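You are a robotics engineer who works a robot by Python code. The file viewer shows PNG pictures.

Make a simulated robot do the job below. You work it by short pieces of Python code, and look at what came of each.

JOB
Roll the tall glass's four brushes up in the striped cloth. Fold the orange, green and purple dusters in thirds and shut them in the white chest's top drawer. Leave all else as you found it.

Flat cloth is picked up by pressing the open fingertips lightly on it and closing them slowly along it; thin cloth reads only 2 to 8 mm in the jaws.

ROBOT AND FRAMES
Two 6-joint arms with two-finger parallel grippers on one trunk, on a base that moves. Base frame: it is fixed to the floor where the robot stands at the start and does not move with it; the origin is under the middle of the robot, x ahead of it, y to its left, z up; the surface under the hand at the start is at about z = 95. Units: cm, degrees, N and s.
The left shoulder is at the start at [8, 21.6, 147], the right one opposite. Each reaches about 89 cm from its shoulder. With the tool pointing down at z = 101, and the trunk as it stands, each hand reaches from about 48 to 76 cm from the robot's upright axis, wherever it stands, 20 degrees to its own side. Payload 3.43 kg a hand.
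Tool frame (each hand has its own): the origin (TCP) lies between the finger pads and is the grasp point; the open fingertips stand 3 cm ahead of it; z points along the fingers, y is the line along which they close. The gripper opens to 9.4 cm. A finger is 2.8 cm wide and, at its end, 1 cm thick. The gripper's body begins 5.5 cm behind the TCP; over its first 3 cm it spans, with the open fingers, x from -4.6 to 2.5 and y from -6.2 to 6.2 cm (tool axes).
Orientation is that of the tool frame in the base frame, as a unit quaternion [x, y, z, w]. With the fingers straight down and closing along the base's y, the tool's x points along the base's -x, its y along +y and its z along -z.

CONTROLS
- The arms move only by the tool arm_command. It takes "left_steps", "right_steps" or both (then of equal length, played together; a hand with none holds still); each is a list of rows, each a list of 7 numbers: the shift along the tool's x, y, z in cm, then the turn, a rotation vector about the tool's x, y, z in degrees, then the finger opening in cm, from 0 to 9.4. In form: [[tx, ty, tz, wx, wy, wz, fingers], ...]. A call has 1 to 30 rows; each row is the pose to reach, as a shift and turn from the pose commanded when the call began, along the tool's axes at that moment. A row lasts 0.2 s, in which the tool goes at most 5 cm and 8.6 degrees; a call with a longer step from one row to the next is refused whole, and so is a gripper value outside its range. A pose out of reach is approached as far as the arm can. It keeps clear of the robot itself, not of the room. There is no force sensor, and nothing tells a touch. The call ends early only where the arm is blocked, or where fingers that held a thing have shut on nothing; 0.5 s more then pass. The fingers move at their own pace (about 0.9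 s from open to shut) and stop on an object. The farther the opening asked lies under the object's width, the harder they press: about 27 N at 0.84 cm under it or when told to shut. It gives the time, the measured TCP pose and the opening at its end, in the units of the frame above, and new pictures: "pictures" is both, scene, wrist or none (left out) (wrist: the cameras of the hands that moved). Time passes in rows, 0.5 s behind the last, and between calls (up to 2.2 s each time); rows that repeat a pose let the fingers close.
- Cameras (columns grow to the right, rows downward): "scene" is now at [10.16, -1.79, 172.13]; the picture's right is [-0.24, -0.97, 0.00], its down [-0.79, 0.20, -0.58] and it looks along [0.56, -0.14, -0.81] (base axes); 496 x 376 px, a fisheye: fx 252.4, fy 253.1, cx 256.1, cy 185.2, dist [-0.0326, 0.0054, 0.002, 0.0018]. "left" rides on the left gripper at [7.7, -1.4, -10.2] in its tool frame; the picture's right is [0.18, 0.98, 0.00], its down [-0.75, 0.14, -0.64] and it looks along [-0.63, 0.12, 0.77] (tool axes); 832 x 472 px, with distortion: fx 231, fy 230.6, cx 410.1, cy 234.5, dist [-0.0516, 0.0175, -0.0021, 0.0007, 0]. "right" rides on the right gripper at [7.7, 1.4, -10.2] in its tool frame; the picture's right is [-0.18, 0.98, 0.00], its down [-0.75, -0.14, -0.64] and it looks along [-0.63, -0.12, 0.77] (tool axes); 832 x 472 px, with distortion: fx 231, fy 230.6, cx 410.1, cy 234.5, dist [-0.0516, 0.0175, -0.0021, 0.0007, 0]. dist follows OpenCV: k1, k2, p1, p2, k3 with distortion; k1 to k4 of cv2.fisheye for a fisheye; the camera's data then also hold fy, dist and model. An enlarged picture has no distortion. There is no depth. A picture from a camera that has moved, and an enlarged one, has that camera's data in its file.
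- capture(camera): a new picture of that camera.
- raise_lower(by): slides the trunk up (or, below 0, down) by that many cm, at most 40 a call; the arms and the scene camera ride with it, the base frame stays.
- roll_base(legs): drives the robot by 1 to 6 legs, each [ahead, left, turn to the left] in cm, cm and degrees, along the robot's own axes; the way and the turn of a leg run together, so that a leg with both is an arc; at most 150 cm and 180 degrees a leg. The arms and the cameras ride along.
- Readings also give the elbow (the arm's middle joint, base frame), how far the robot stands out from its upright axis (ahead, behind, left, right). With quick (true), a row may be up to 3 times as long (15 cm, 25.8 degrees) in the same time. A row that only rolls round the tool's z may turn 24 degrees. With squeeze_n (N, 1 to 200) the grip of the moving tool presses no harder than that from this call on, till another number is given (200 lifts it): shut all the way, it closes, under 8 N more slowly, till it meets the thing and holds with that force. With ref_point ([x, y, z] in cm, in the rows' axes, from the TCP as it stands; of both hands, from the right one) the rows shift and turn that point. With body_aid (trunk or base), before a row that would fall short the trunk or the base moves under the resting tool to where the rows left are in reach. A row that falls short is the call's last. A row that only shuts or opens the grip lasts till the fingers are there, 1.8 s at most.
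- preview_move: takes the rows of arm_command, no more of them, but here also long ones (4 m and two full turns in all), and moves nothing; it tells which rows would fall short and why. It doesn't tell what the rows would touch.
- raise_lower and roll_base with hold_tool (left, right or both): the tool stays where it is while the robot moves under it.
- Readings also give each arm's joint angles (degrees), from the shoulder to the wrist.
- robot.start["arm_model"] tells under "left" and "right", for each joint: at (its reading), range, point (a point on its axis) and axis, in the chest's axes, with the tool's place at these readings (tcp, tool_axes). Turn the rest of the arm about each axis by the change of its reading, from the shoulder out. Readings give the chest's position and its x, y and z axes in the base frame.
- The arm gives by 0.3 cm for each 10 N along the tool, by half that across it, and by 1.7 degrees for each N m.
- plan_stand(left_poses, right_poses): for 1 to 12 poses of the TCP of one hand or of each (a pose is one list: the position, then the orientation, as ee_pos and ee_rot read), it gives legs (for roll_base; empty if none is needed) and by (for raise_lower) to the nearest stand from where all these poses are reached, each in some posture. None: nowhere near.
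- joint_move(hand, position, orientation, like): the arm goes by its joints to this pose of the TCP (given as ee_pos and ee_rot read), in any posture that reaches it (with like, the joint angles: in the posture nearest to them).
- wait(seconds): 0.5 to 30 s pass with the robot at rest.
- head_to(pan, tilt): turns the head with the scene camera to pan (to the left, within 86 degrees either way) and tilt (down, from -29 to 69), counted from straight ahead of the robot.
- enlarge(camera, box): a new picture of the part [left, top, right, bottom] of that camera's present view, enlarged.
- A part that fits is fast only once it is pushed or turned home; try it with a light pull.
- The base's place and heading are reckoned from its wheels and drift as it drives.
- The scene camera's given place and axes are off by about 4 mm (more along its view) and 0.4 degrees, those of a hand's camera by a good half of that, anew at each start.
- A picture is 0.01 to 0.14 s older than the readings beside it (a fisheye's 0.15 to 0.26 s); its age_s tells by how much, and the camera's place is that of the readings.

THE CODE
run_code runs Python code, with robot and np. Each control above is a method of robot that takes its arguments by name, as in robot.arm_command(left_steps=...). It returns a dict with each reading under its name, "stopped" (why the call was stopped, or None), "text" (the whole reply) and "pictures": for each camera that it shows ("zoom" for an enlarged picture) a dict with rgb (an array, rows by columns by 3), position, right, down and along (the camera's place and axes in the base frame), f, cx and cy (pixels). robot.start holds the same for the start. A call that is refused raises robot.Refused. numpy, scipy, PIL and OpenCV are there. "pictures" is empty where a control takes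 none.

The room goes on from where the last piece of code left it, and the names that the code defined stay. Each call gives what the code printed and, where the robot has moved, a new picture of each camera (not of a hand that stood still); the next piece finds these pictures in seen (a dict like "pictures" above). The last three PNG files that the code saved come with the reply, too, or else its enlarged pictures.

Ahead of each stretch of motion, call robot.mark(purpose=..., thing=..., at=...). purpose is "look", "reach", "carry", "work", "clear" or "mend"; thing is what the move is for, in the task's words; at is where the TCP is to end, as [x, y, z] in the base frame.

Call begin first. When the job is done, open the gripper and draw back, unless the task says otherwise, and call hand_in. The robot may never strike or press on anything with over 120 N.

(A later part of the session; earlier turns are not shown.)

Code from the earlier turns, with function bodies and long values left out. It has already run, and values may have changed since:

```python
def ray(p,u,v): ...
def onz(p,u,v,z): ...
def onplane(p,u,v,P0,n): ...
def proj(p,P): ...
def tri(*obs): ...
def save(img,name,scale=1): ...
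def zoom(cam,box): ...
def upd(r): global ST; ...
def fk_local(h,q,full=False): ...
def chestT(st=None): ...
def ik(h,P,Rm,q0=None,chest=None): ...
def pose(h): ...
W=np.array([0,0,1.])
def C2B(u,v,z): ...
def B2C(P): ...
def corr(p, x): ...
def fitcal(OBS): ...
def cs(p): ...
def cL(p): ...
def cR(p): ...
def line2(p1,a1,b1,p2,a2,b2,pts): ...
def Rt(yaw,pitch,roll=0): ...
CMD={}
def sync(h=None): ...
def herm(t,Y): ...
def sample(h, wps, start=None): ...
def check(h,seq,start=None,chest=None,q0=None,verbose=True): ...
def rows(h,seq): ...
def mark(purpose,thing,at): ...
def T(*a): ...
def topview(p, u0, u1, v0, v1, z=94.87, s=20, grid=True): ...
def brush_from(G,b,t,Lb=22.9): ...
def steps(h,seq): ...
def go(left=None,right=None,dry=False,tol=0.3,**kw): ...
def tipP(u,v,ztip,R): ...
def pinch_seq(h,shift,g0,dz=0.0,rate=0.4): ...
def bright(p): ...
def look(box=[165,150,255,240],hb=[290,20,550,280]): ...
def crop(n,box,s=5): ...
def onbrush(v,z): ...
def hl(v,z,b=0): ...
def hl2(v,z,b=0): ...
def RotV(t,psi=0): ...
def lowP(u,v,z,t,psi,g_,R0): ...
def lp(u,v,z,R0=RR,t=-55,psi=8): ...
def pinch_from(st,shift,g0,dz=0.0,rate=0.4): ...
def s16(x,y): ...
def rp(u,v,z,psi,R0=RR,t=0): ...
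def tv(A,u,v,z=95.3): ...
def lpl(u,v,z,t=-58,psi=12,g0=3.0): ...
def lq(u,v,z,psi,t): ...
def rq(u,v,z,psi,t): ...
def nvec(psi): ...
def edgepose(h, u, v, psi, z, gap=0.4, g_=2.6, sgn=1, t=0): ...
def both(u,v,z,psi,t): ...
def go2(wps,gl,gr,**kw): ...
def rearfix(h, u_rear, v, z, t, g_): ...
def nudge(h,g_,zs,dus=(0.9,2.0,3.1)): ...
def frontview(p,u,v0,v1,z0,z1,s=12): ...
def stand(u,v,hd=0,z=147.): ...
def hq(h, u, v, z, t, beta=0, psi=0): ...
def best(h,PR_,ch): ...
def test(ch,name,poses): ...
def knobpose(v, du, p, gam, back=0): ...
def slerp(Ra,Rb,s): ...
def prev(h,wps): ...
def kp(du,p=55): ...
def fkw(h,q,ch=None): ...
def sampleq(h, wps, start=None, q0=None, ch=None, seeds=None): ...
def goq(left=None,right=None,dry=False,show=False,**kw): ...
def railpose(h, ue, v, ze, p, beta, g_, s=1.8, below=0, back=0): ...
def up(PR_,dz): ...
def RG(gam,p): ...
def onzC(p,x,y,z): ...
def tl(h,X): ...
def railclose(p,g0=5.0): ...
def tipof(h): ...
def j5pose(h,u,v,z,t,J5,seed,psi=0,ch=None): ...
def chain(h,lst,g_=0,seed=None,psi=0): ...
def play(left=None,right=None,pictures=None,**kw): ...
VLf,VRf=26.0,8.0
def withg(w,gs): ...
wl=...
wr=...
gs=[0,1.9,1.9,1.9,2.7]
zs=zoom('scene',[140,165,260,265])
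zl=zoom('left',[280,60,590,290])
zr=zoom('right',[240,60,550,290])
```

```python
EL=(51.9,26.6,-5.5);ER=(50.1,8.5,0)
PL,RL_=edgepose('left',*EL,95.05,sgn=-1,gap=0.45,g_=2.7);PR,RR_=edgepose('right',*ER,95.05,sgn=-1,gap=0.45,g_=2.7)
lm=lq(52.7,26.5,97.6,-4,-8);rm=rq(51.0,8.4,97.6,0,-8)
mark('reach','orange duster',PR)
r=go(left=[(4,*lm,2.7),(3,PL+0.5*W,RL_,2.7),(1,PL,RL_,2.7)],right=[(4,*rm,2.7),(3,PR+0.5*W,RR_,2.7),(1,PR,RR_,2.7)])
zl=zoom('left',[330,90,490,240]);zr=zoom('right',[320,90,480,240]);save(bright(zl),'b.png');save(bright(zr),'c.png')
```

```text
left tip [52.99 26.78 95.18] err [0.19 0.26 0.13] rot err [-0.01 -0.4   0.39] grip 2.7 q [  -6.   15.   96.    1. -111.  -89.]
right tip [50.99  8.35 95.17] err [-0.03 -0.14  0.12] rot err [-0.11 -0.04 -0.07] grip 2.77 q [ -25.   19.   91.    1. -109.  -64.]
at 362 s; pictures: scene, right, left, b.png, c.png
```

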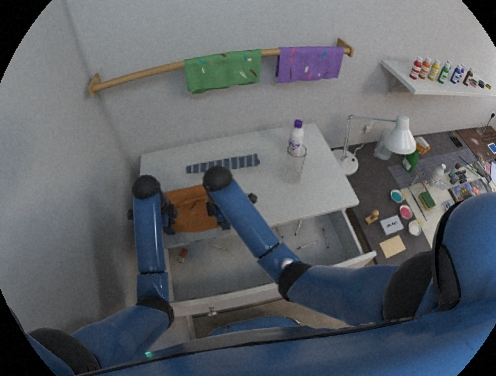

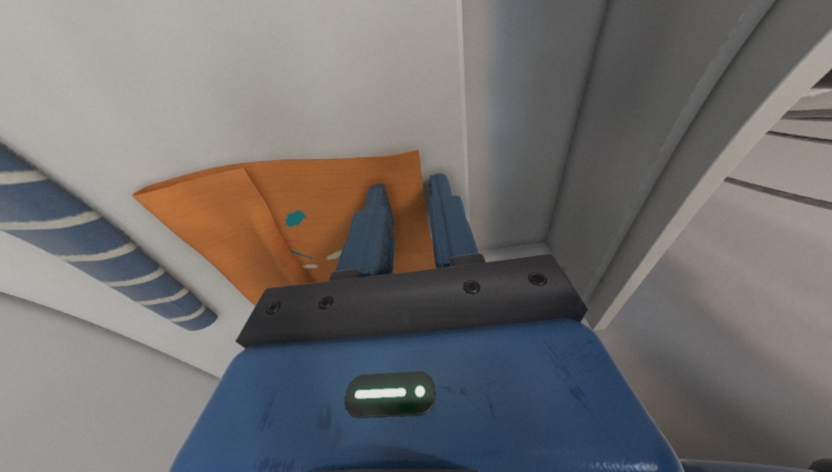

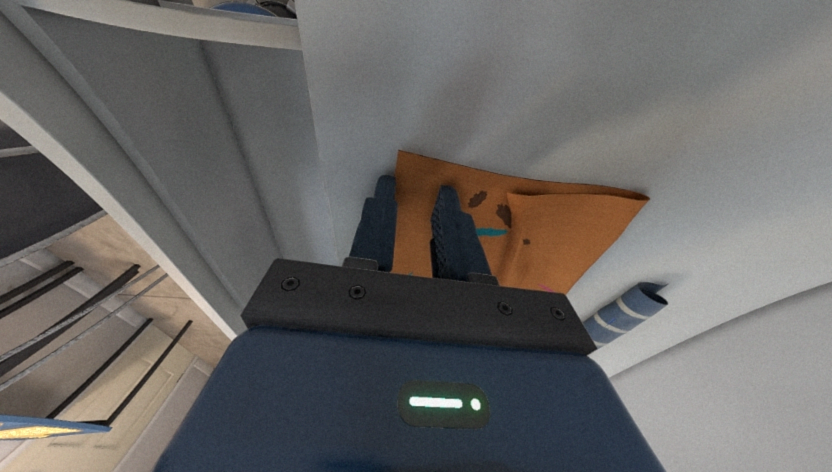

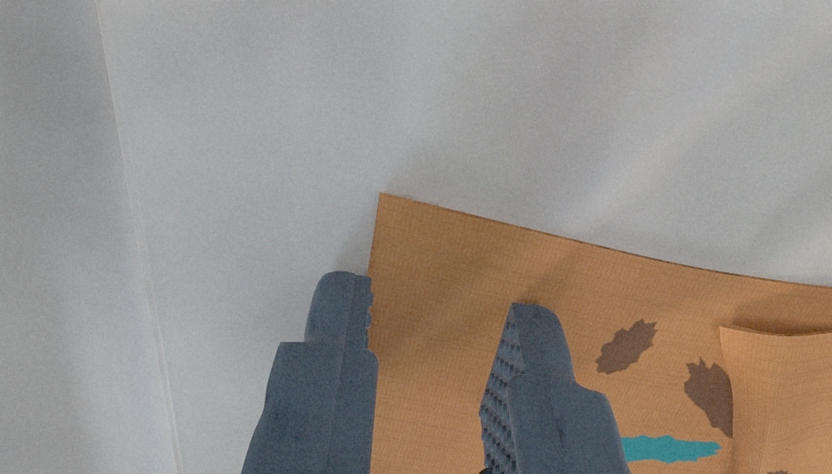

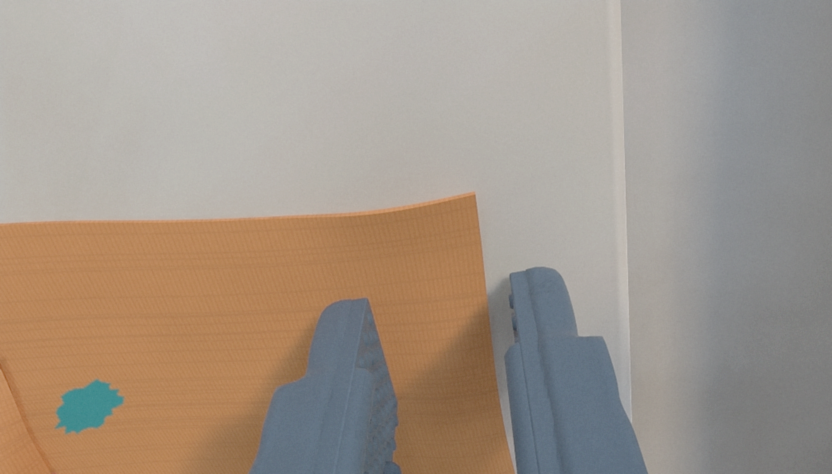

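```python
mark('work','orange duster',PR)
seq={h:pinch_from(CMD[h],0.8*nvec(psi),2.7,dz=-0.03) for h,psi in (('left',-5.5),('right',0))}
r=play(**seq)
zl=zoom('left',[330,90,490,240]);zr=zoom('right',[320,90,480,240]);save(bright(zl),'b.png');save(bright(zr),'c.png')
```

```text
left tip [53.87 26.62 95.18] err [0.12 0.16 0.16] rot err [ 0.42 -0.19  0.32] grip 0.18 q [  -6.   17.   94.    1. -111.  -89.]
right tip [51.85  8.43 95.18] err [-0.1  -0.07  0.16] rot err [ 0.14  0.19 -0.07] grip 0.22 q [ -25.   20.   89.    1. -109.  -65.]
at 364 s; pictures: scene, right, left, b.png, c.png
```

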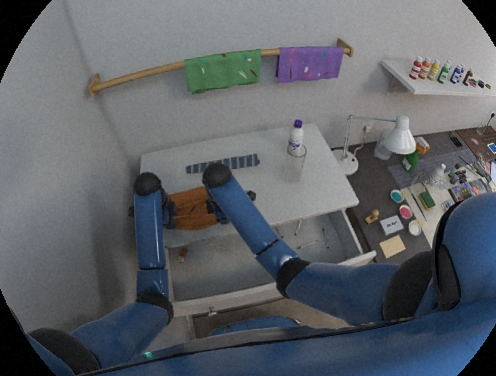

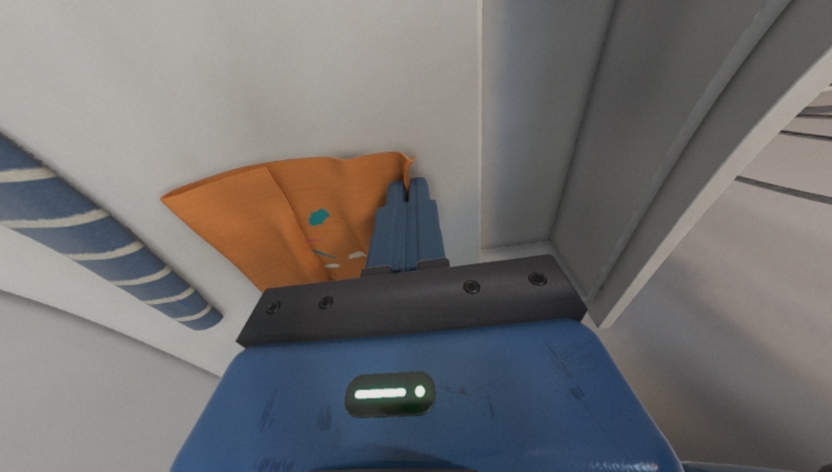

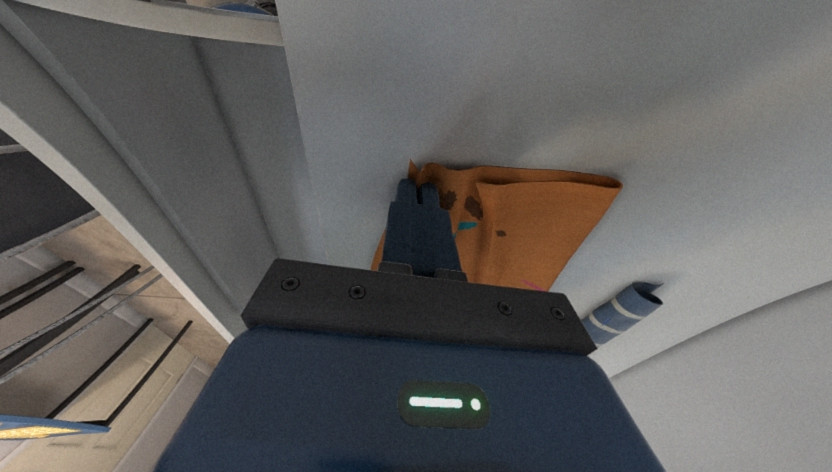

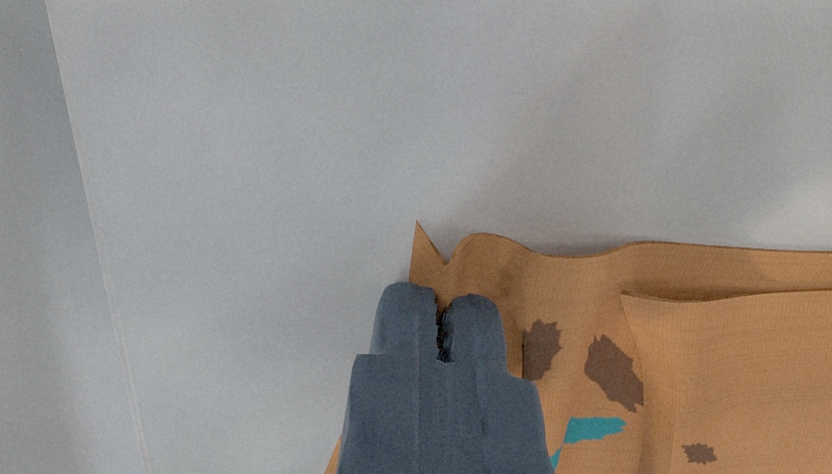

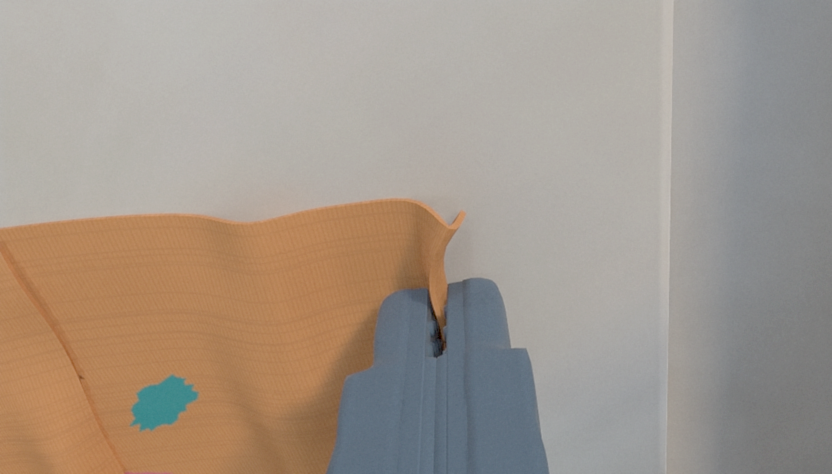

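```python
wl=[(2,*lq(54.4,26.4,97.8,-5,-2),0),(2,*lq(56.4,26.2,100.6,-3,-4),0),(2,*lq(59.8,26.0,101.8,0,-4),0),(2,*lq(63.6,25.8,100.6,2,-1),0),(3,*lq(66.5,25.7,97.2,4,4),0)]
wr=[(2,*rq(52.6,8.4,98.0,0,-2),0),(2,*rq(55.2,8.3,101.0,0,-5),0),(2,*rq(59.4,8.1,102.2,0,-4),0),(2,*rq(63.5,7.9,100.9,0,-1),0),(3,*rq(66.5,7.7,97.2,0,4),0)]
go(left=wl,right=wr,dry=True)
mark('work','orange duster',wr[-1][1])
r=go(left=wl,right=wr)
zs=zoom('scene',[140,155,260,255]);save(topview(cs(zs),50,80,-4,38,z=96,s=20),'a.png')
zl=zoom('left',[270,60,550,270]);zr=zoom('right',[270,60,550,270]);save(bright(zl),'b.png');save(bright(zr),'c.png')
```

```text
left n 11 step 2.1 cm 2.2 deg, ik err 0.00, joint step 9 
   qmin [  -6.   17.    0.   54.    1. -115.  -89.] qmax [  -5.   43.    0.   98.    2. -101.  -81.] end [  -5.   43.    0.   54.    2. -101.  -81.] 
   elbow end [ 38.  27. 121.] min z elbow/wrist 111.0 120.0
right n 11 step 2.3 cm 2.1 deg, ik err 0.00, joint step 12 
   qmin [ -25.   21.    0.   39.   -1. -112.  -72.] qmax [-18.  51.   0.  94.   2. -93. -65.] end [-18.  51.   0.  39.   2. -93. -72.] 
   elbow end [ 38.  -5. 125.] min z elbow/wrist 112.0 120.0
left tip [66.72 26.03 97.23] err [0.23 0.31 0.03] rot err [ 0.04 -0.27  0.35] grip 0.18 q [  -5.   43.   54.    2. -101.  -81.]
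right tip [66.51  7.55 97.15] err [ 0.01 -0.15 -0.05] rot err [0.08 0.01 0.04] grip 0.22 q [-18.  50.  40.   2. -94. -72.]
at 367 s; pictures: scene, right, left, a.png, b.png, c.png
```

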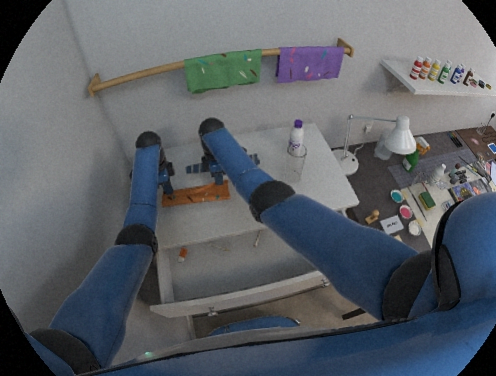

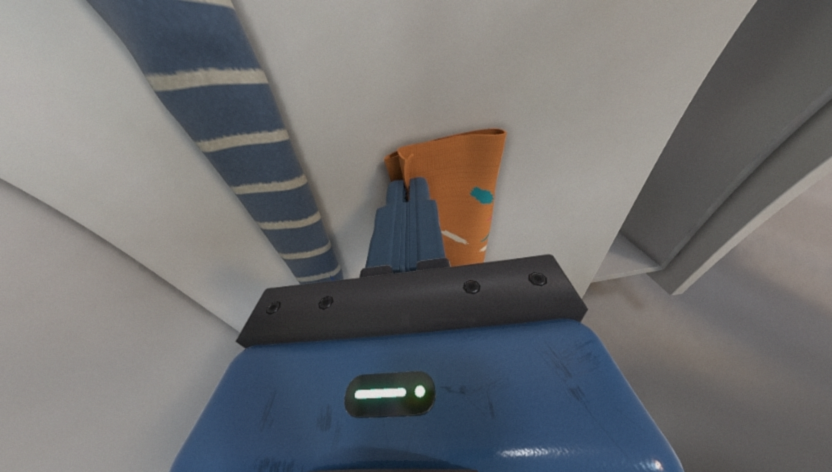

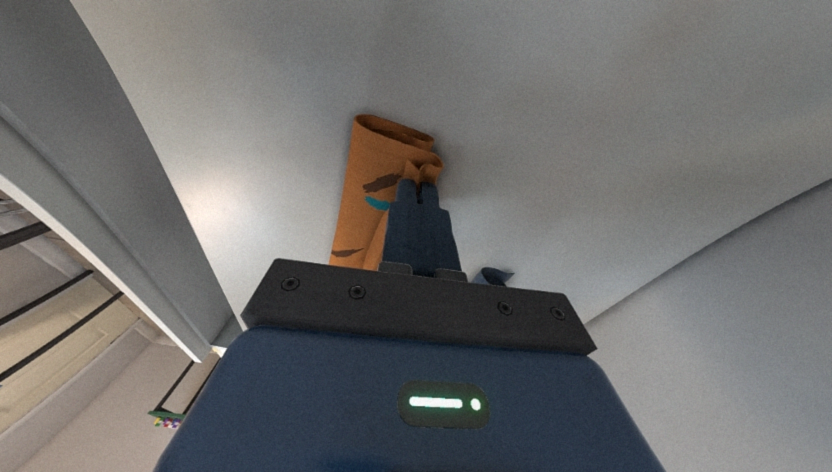

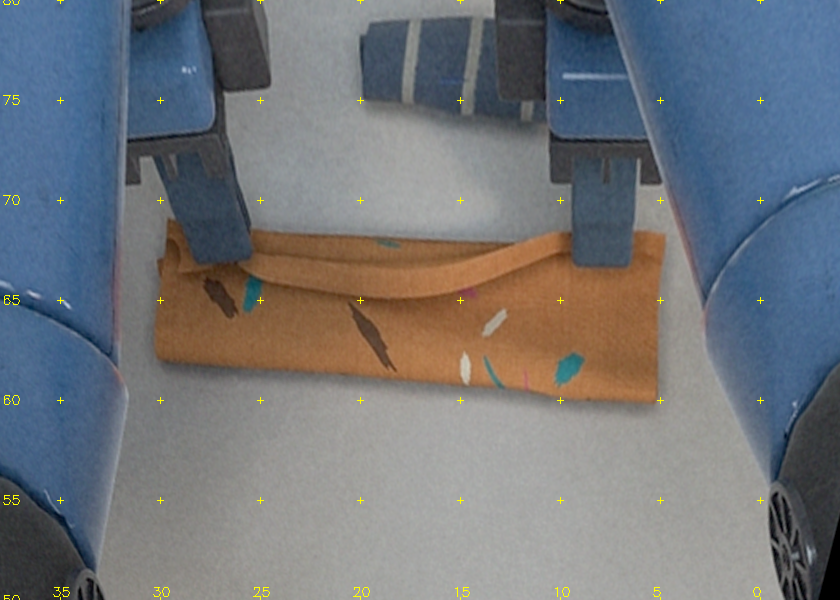

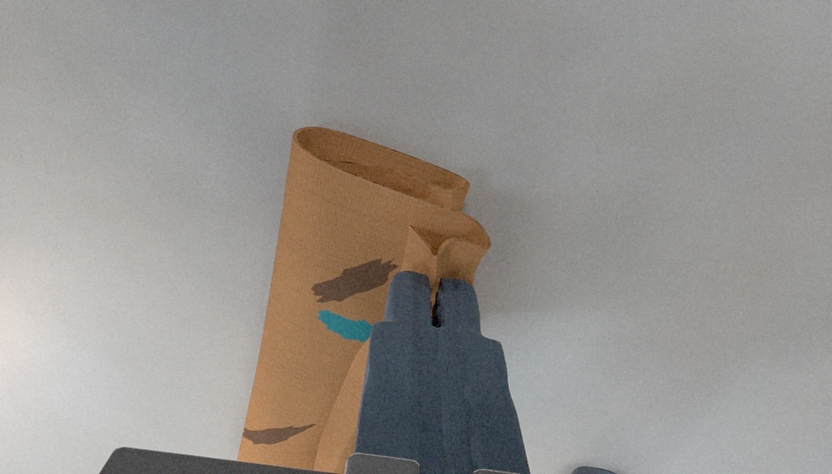

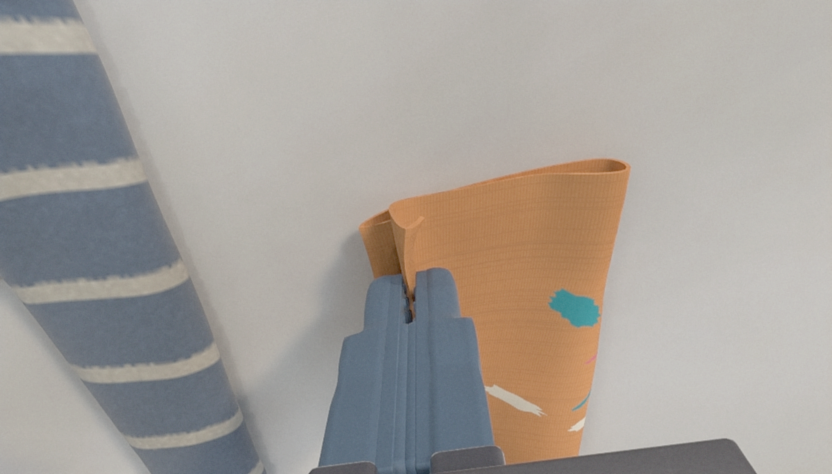

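```python
wl=[(2,*lq(65.2,25.9,99.3,2,3),0),(3,*lq(61.6,26.0,99.8,0,3),0)]
wr=[(2,*rq(65.8,7.6,98.8,0,3),0),(3,*rq(64.0,7.6,99.4,0,3),0)]
mark('mend','orange duster',wr[-1][1])
r=go(left=wl,right=wr)
zs=zoom('scene',[140,155,260,255]);save(topview(cs(zs),50,80,-4,38,z=95.6,s=20),'a.png')
zl=zoom('left',[270,60,550,270]);zr=zoom('right',[270,60,550,270]);save(bright(zl),'b.png');save(bright(zr),'c.png')
```

```text
left tip [61.78 26.16 99.86] err [0.16 0.15 0.06] rot err [ 0.08 -0.44  0.47] grip 0.18 q [  -5.   33.   77.    1. -112.  -84.]
right tip [63.93  7.57 99.34] err [-0.07 -0.03 -0.06] rot err [0.12 0.03 0.11] grip 0.22 q [ -19.   43.   58.    2. -103.  -71.]
at 368 s; pictures: scene, right, left, a.png, b.png, c.png
```

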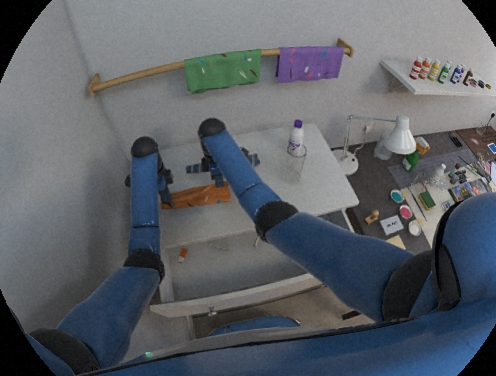

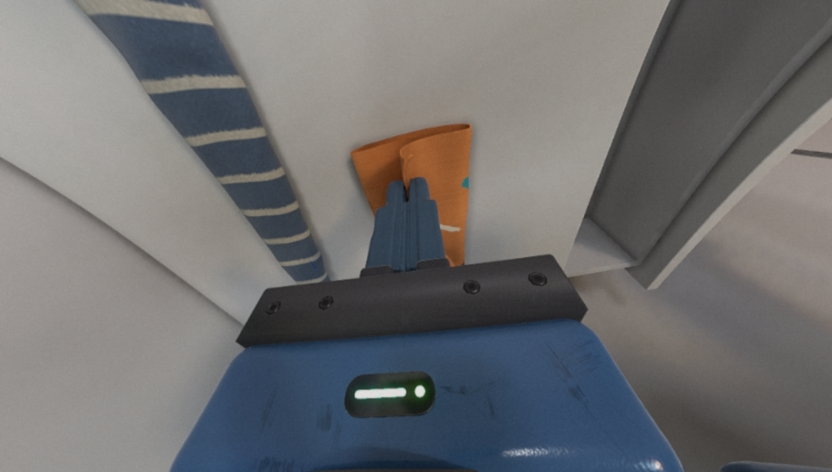

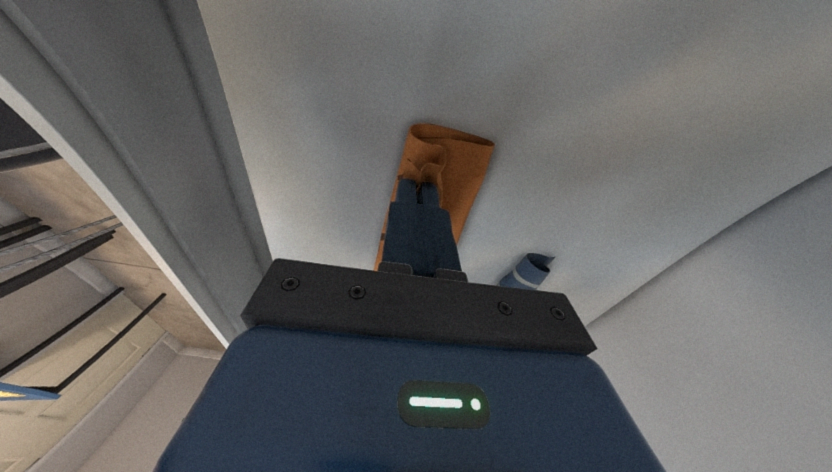

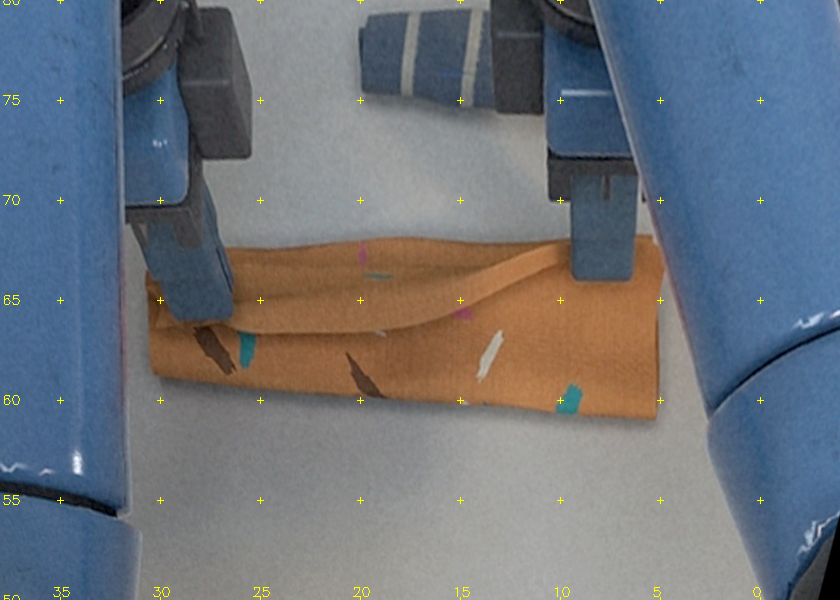

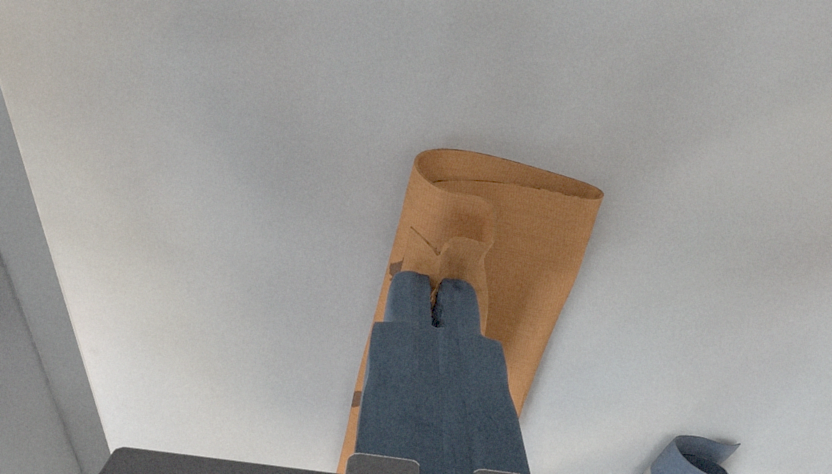

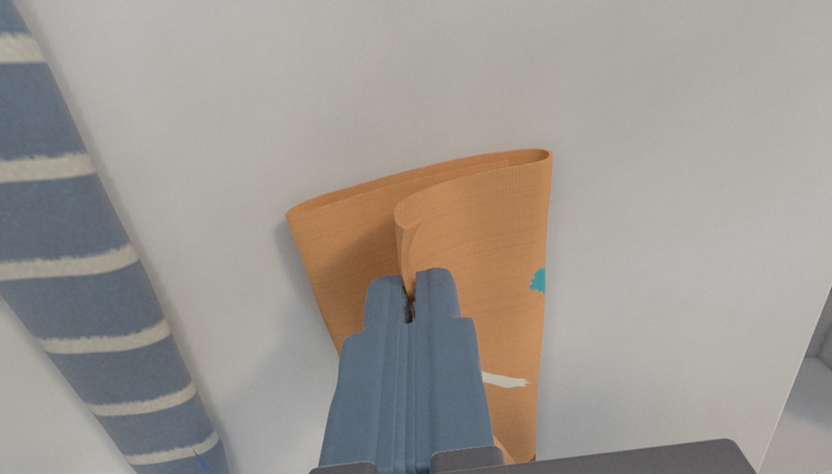

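```python
wl=[(4,*lq(57.2,25.8,99.6,0,0),0)]
wr=[(4,*rq(61.5,7.7,100.2,0,2),0)]
mark('mend','orange duster',wr[-1][1])
r=go(left=wl,right=wr)
zs=zoom('scene',[140,155,260,255]);save(topview(cs(zs),50,80,-4,38,z=95.6,s=20),'a.png')
zl=zoom('left',[270,60,550,270]);zr=zoom('right',[270,60,550,270]);save(bright(zl),'b.png');save(topview(cL(zl),50,74,14,36,z=95.3,s=28),'c.png')
```

```text
left tip [57.33 25.96 99.64] err [0.13 0.15 0.04] rot err [ 0.02 -0.2   0.09] grip 0.18 q [  -6.   24.   91.    1. -115.  -83.]
right tip [ 61.42   7.65 100.22] err [-0.07 -0.06  0.02] rot err [ 0.23  0.14 -0.22] grip 0.22 q [ -20.   38.   69.    2. -108.  -70.]
at 370 s; pictures: scene, right, left, a.png, b.png, c.png
```

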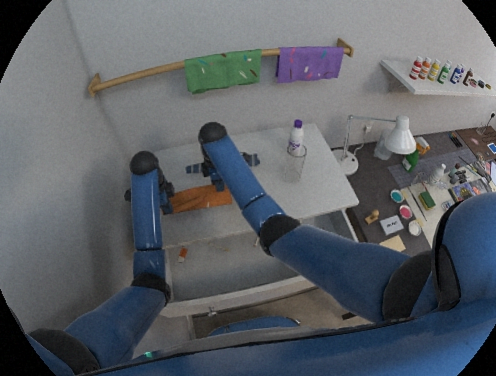

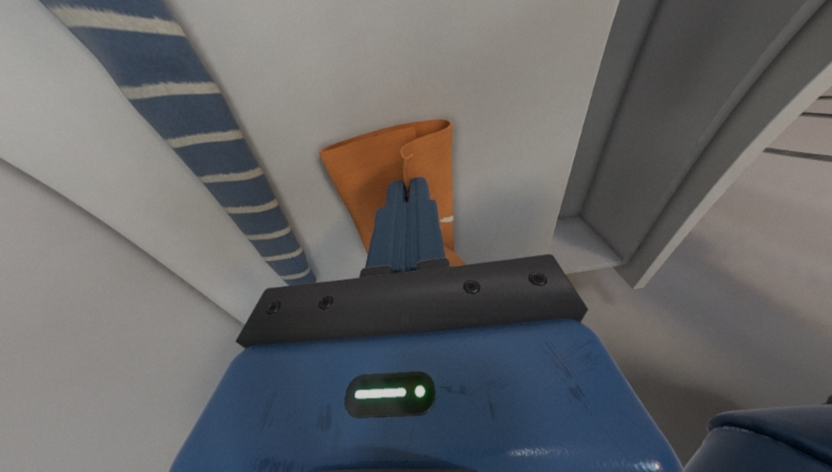

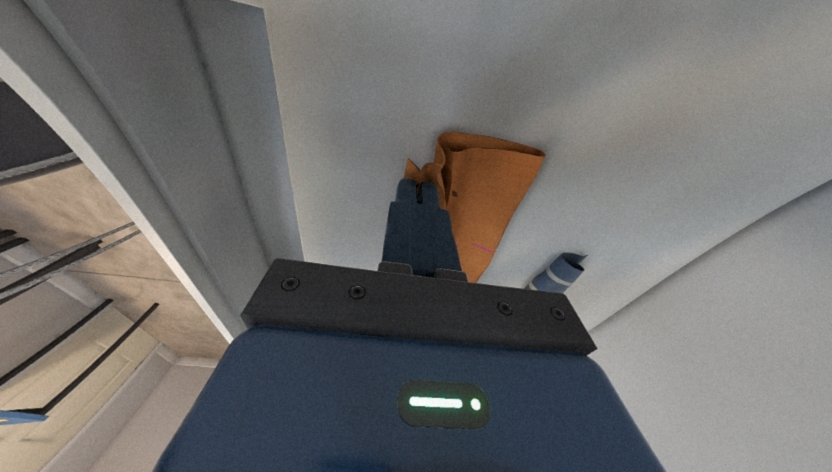

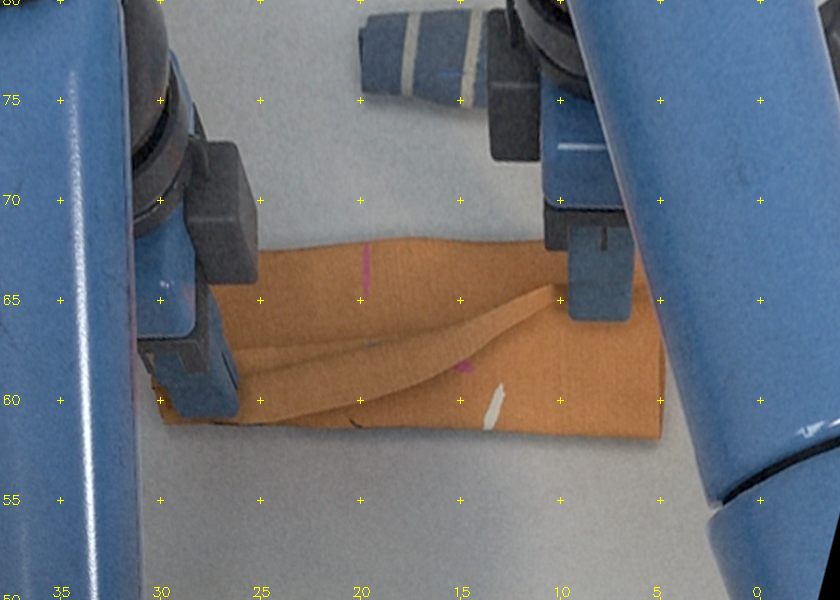

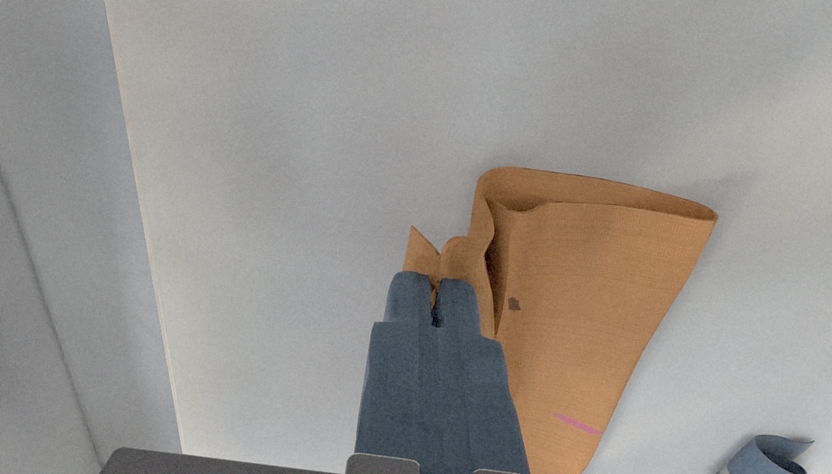

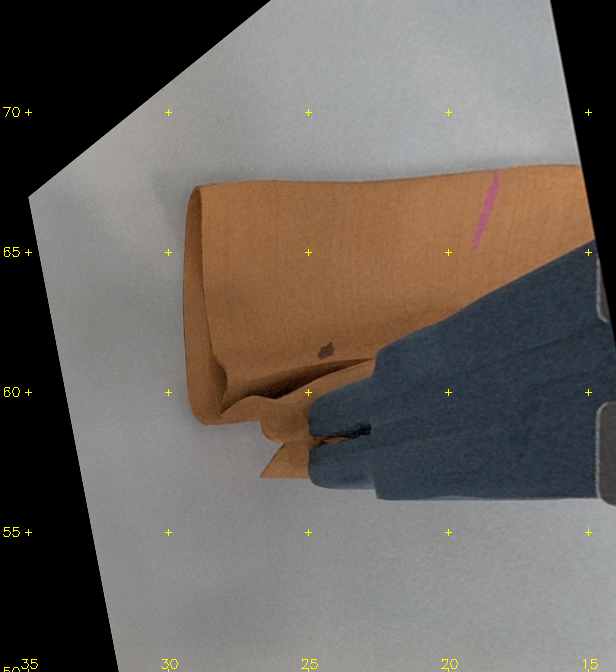

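```python
wl=[(3,*lq(61.0,26.2,99.0,0,2),0),(3,*lq(63.8,26.3,97.1,0,6),0)]
wr=[(3,*rq(63.6,7.5,99.3,0,4),0),(3,*rq(65.2,7.4,97.0,0,6),0)]
mark('work','orange duster',wr[-1][1])
r=go(left=wl,right=wr)
zs=zoom('scene',[140,155,260,255]);save(topview(cs(zs),50,80,-4,38,z=96,s=20),'a.png')
zl=zoom('left',[300,80,520,250]);zr=zoom('right',[300,80,520,250]);save(bright(zl),'b.png');save(bright(zr),'c.png')
```

```text
left tip [63.9  26.38 97.16] err [0.08 0.09 0.07] rot err [-0.34 -0.51  0.3 ] grip 0.18 q [  -4.   38.   62.    2. -106.  -85.]
right tip [65.09  7.45 97.08] err [-0.1   0.04  0.08] rot err [0.43 0.02 0.12] grip 0.22 q [-18.  48.  43.   3. -97. -72.]
at 371 s; pictures: scene, right, left, a.png, b.png, c.png
```

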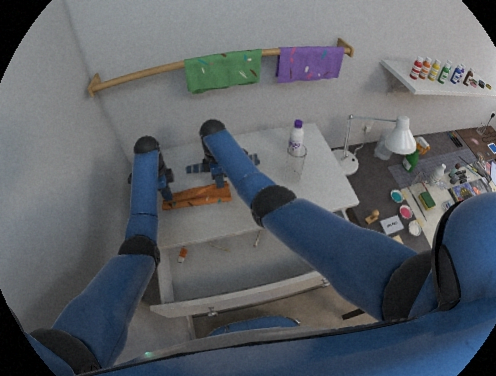

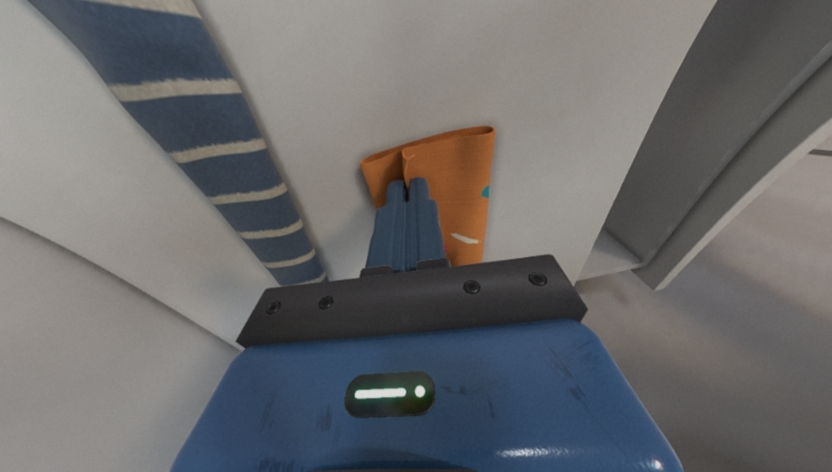

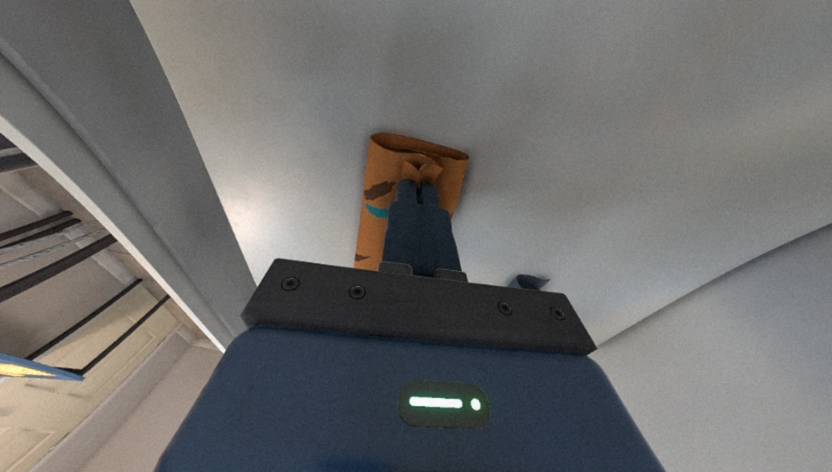

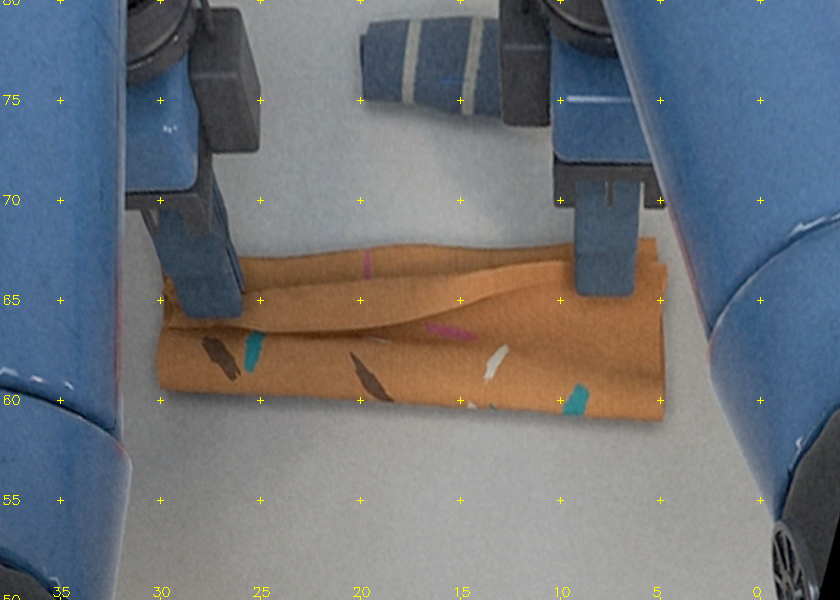

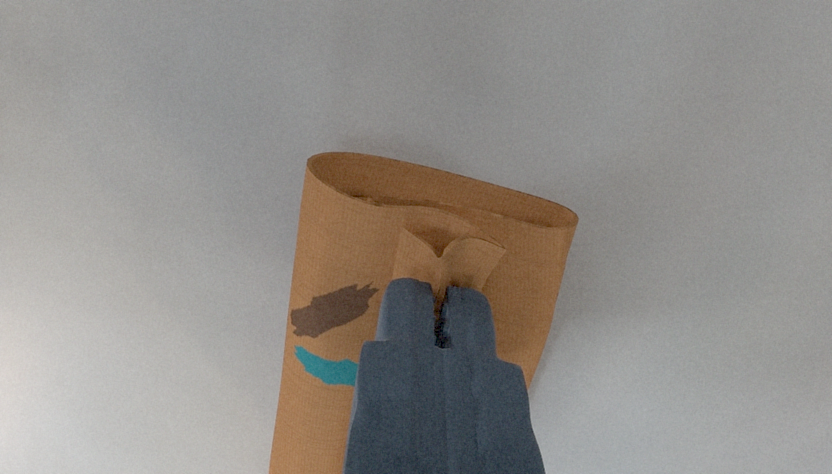

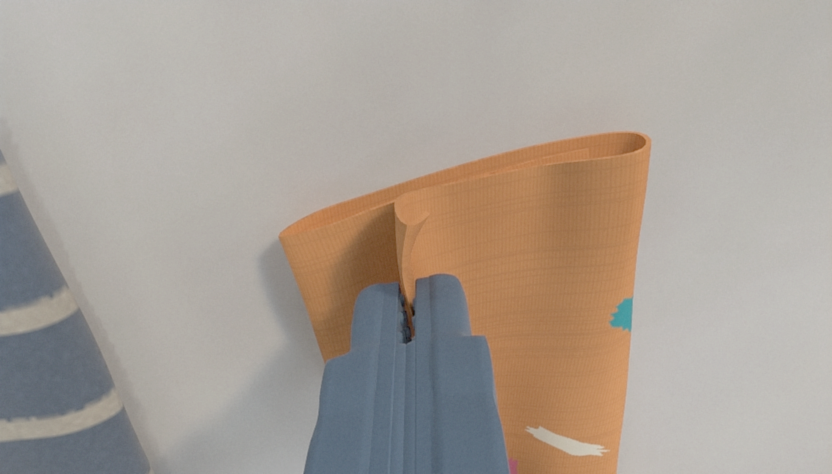

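```python
wl=[(3,*lq(60.0,26.2,99.3,0,0),0),(3,*lq(55.8,26.3,98.6,0,-4),0),(3,*lq(52.9,26.5,96.0,0,-3),0),(1,*lq(52.8,26.5,96.0,0,-3),2.7),(2,*lq(52.6,26.5,96.2,0,-3),2.7),(2,*lq(52.0,26.6,97.2,0,-4),2.7)]
wr=[(3,*rq(62.2,7.7,99.8,0,2),0),(3,*rq(58.6,8.0,101.0,0,-2),0),(3,*rq(56.0,8.2,100.3,0,-3),0),(5,*rq(56.0,8.2,100.3,0,-3),0)]
mark('mend','orange duster',wl[-1][1])
r=go(left=wl,right=wr)
zs=zoom('scene',[140,165,260,265]);save(topview(cs(zs),45,75,-4,38,z=95.3,s=20),'a.png')
zl=zoom('left',[320,80,580,260]);save(bright(zl),'b.png');save(topview(cL(zl),46,70,14,36,z=95.0,s=28),'c.png')
```

```text
left tip [52.22 26.84 97.19] err [ 0.24  0.22 -0.01] rot err [-0.    0.07  0.2 ] grip 2.66 q [  -6.   13.  104.    1. -112.  -84.]
right tip [ 56.    8.1 100.3] err [ 0.   -0.09  0.  ] rot err [-0.24  0.12 -0.1 ] grip 0.22 q [ -23.   26.   89.   -0. -112.  -67.]
at 375 s; pictures: scene, right, left, a.png, b.png, c.png
```

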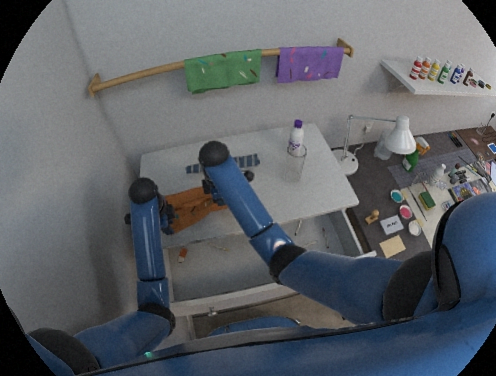

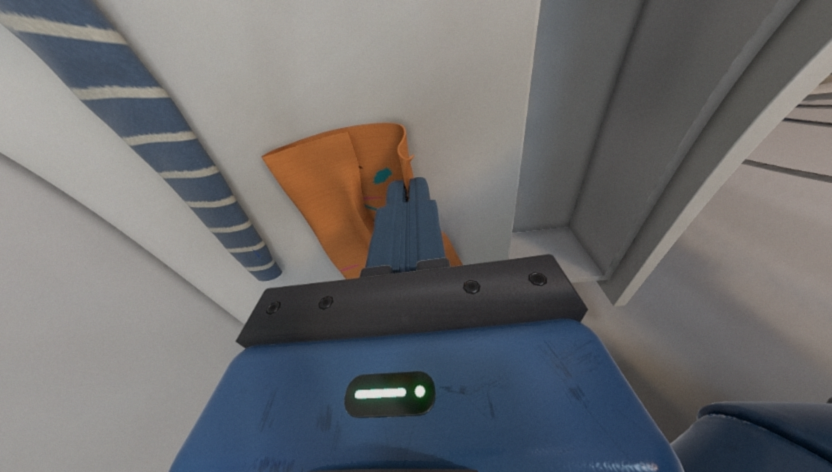

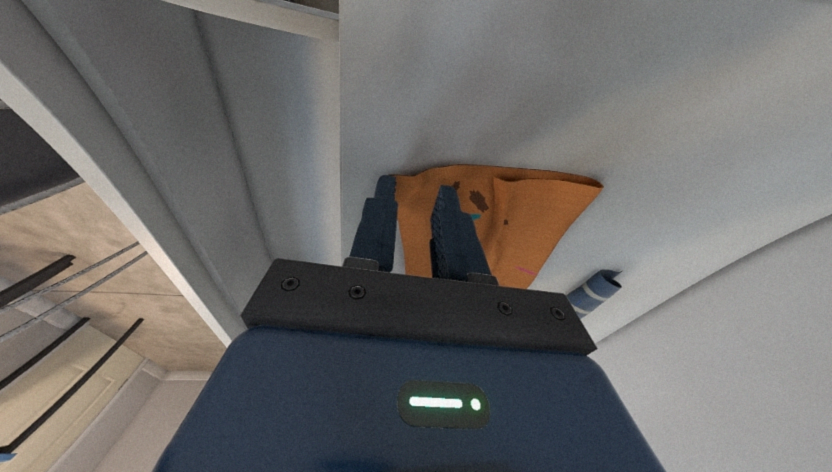

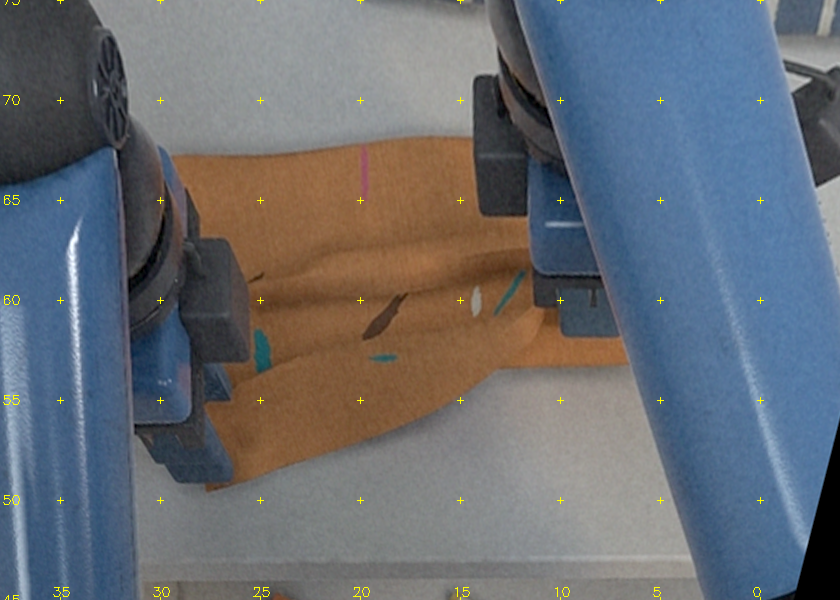

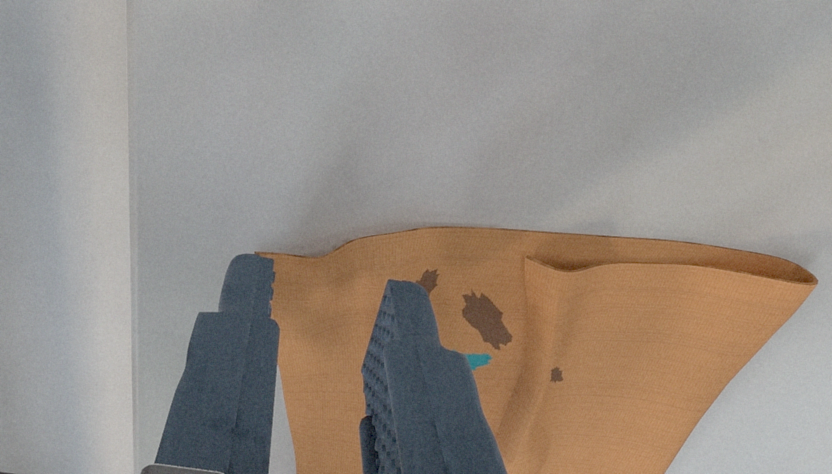

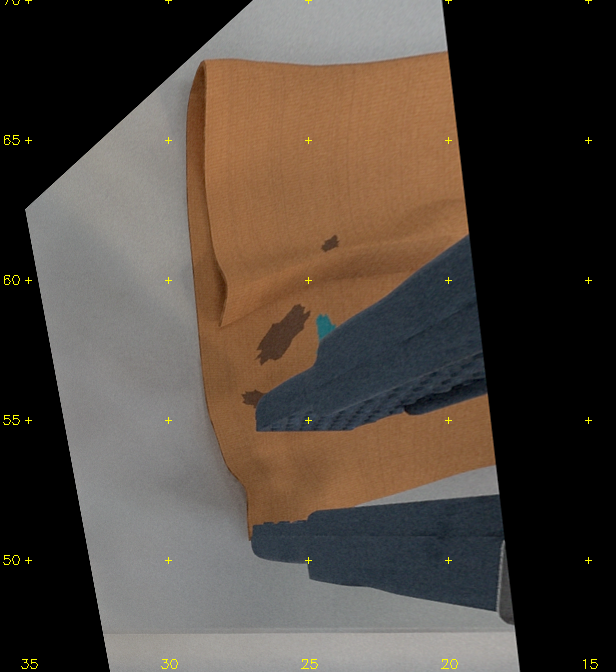

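```python
PL,RL_=edgepose('left',51.3,24.9,17,95.02,sgn=-1,gap=0.75,g_=2.7)
mark('mend','orange duster',PL)
r=go(left=[(3,PL+1.3*W,RL_,2.7),(2,PL,RL_,2.7)])
zl=zoom('left',[330,90,490,240]);save(bright(zl),'b.png')
```

```text
left tip [52.08 25.25 95.17] err [0.19 0.15 0.15] rot err [ 0.24 -0.51  0.23] grip 2.66 q [  -8.   14.   98.    1. -111.  -65.]
at 376 s; pictures: scene, left, b.png
```

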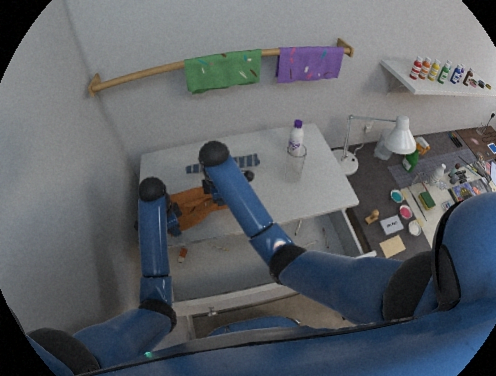

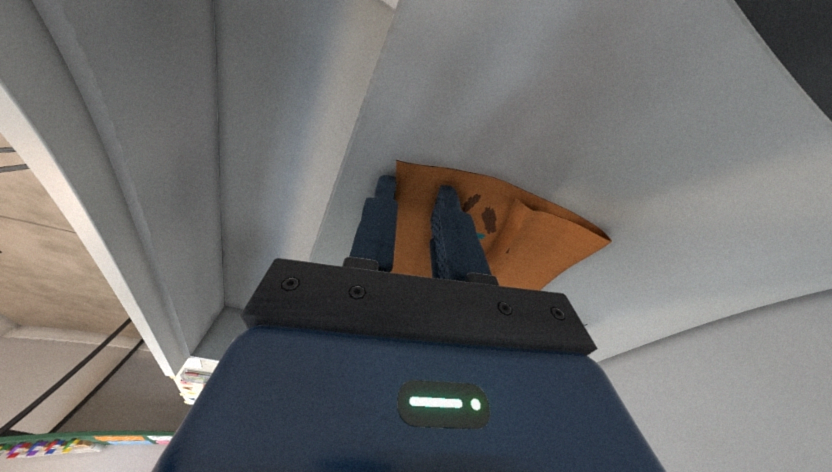

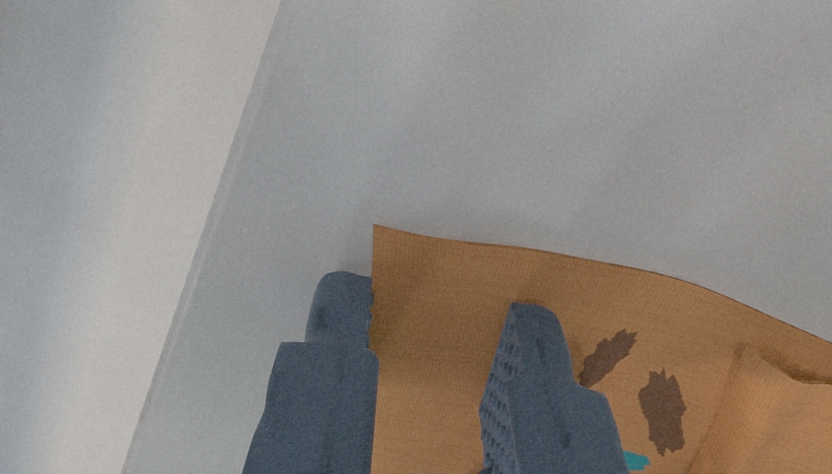

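```python
mark('mend','orange duster',PL)
r=play(left=pinch_from(CMD['left'],0.7*nvec(17),2.7,dz=0.0))
zl=zoom('left',[330,90,490,240]);save(bright(zl),'b.png')
zs=zoom('scene',[140,165,260,265]);save(topview(cs(zs),45,75,-4,38,z=95.3,s=20),'a.png')
```

```text
left tip [52.87 25.44 95.17] err [0.18 0.1  0.15] rot err [ 0.13 -0.27  0.39] grip 0.63 q [  -7.   15.   96.    1. -111.  -65.]
at 378 s; pictures: scene, left, b.png, a.png
```

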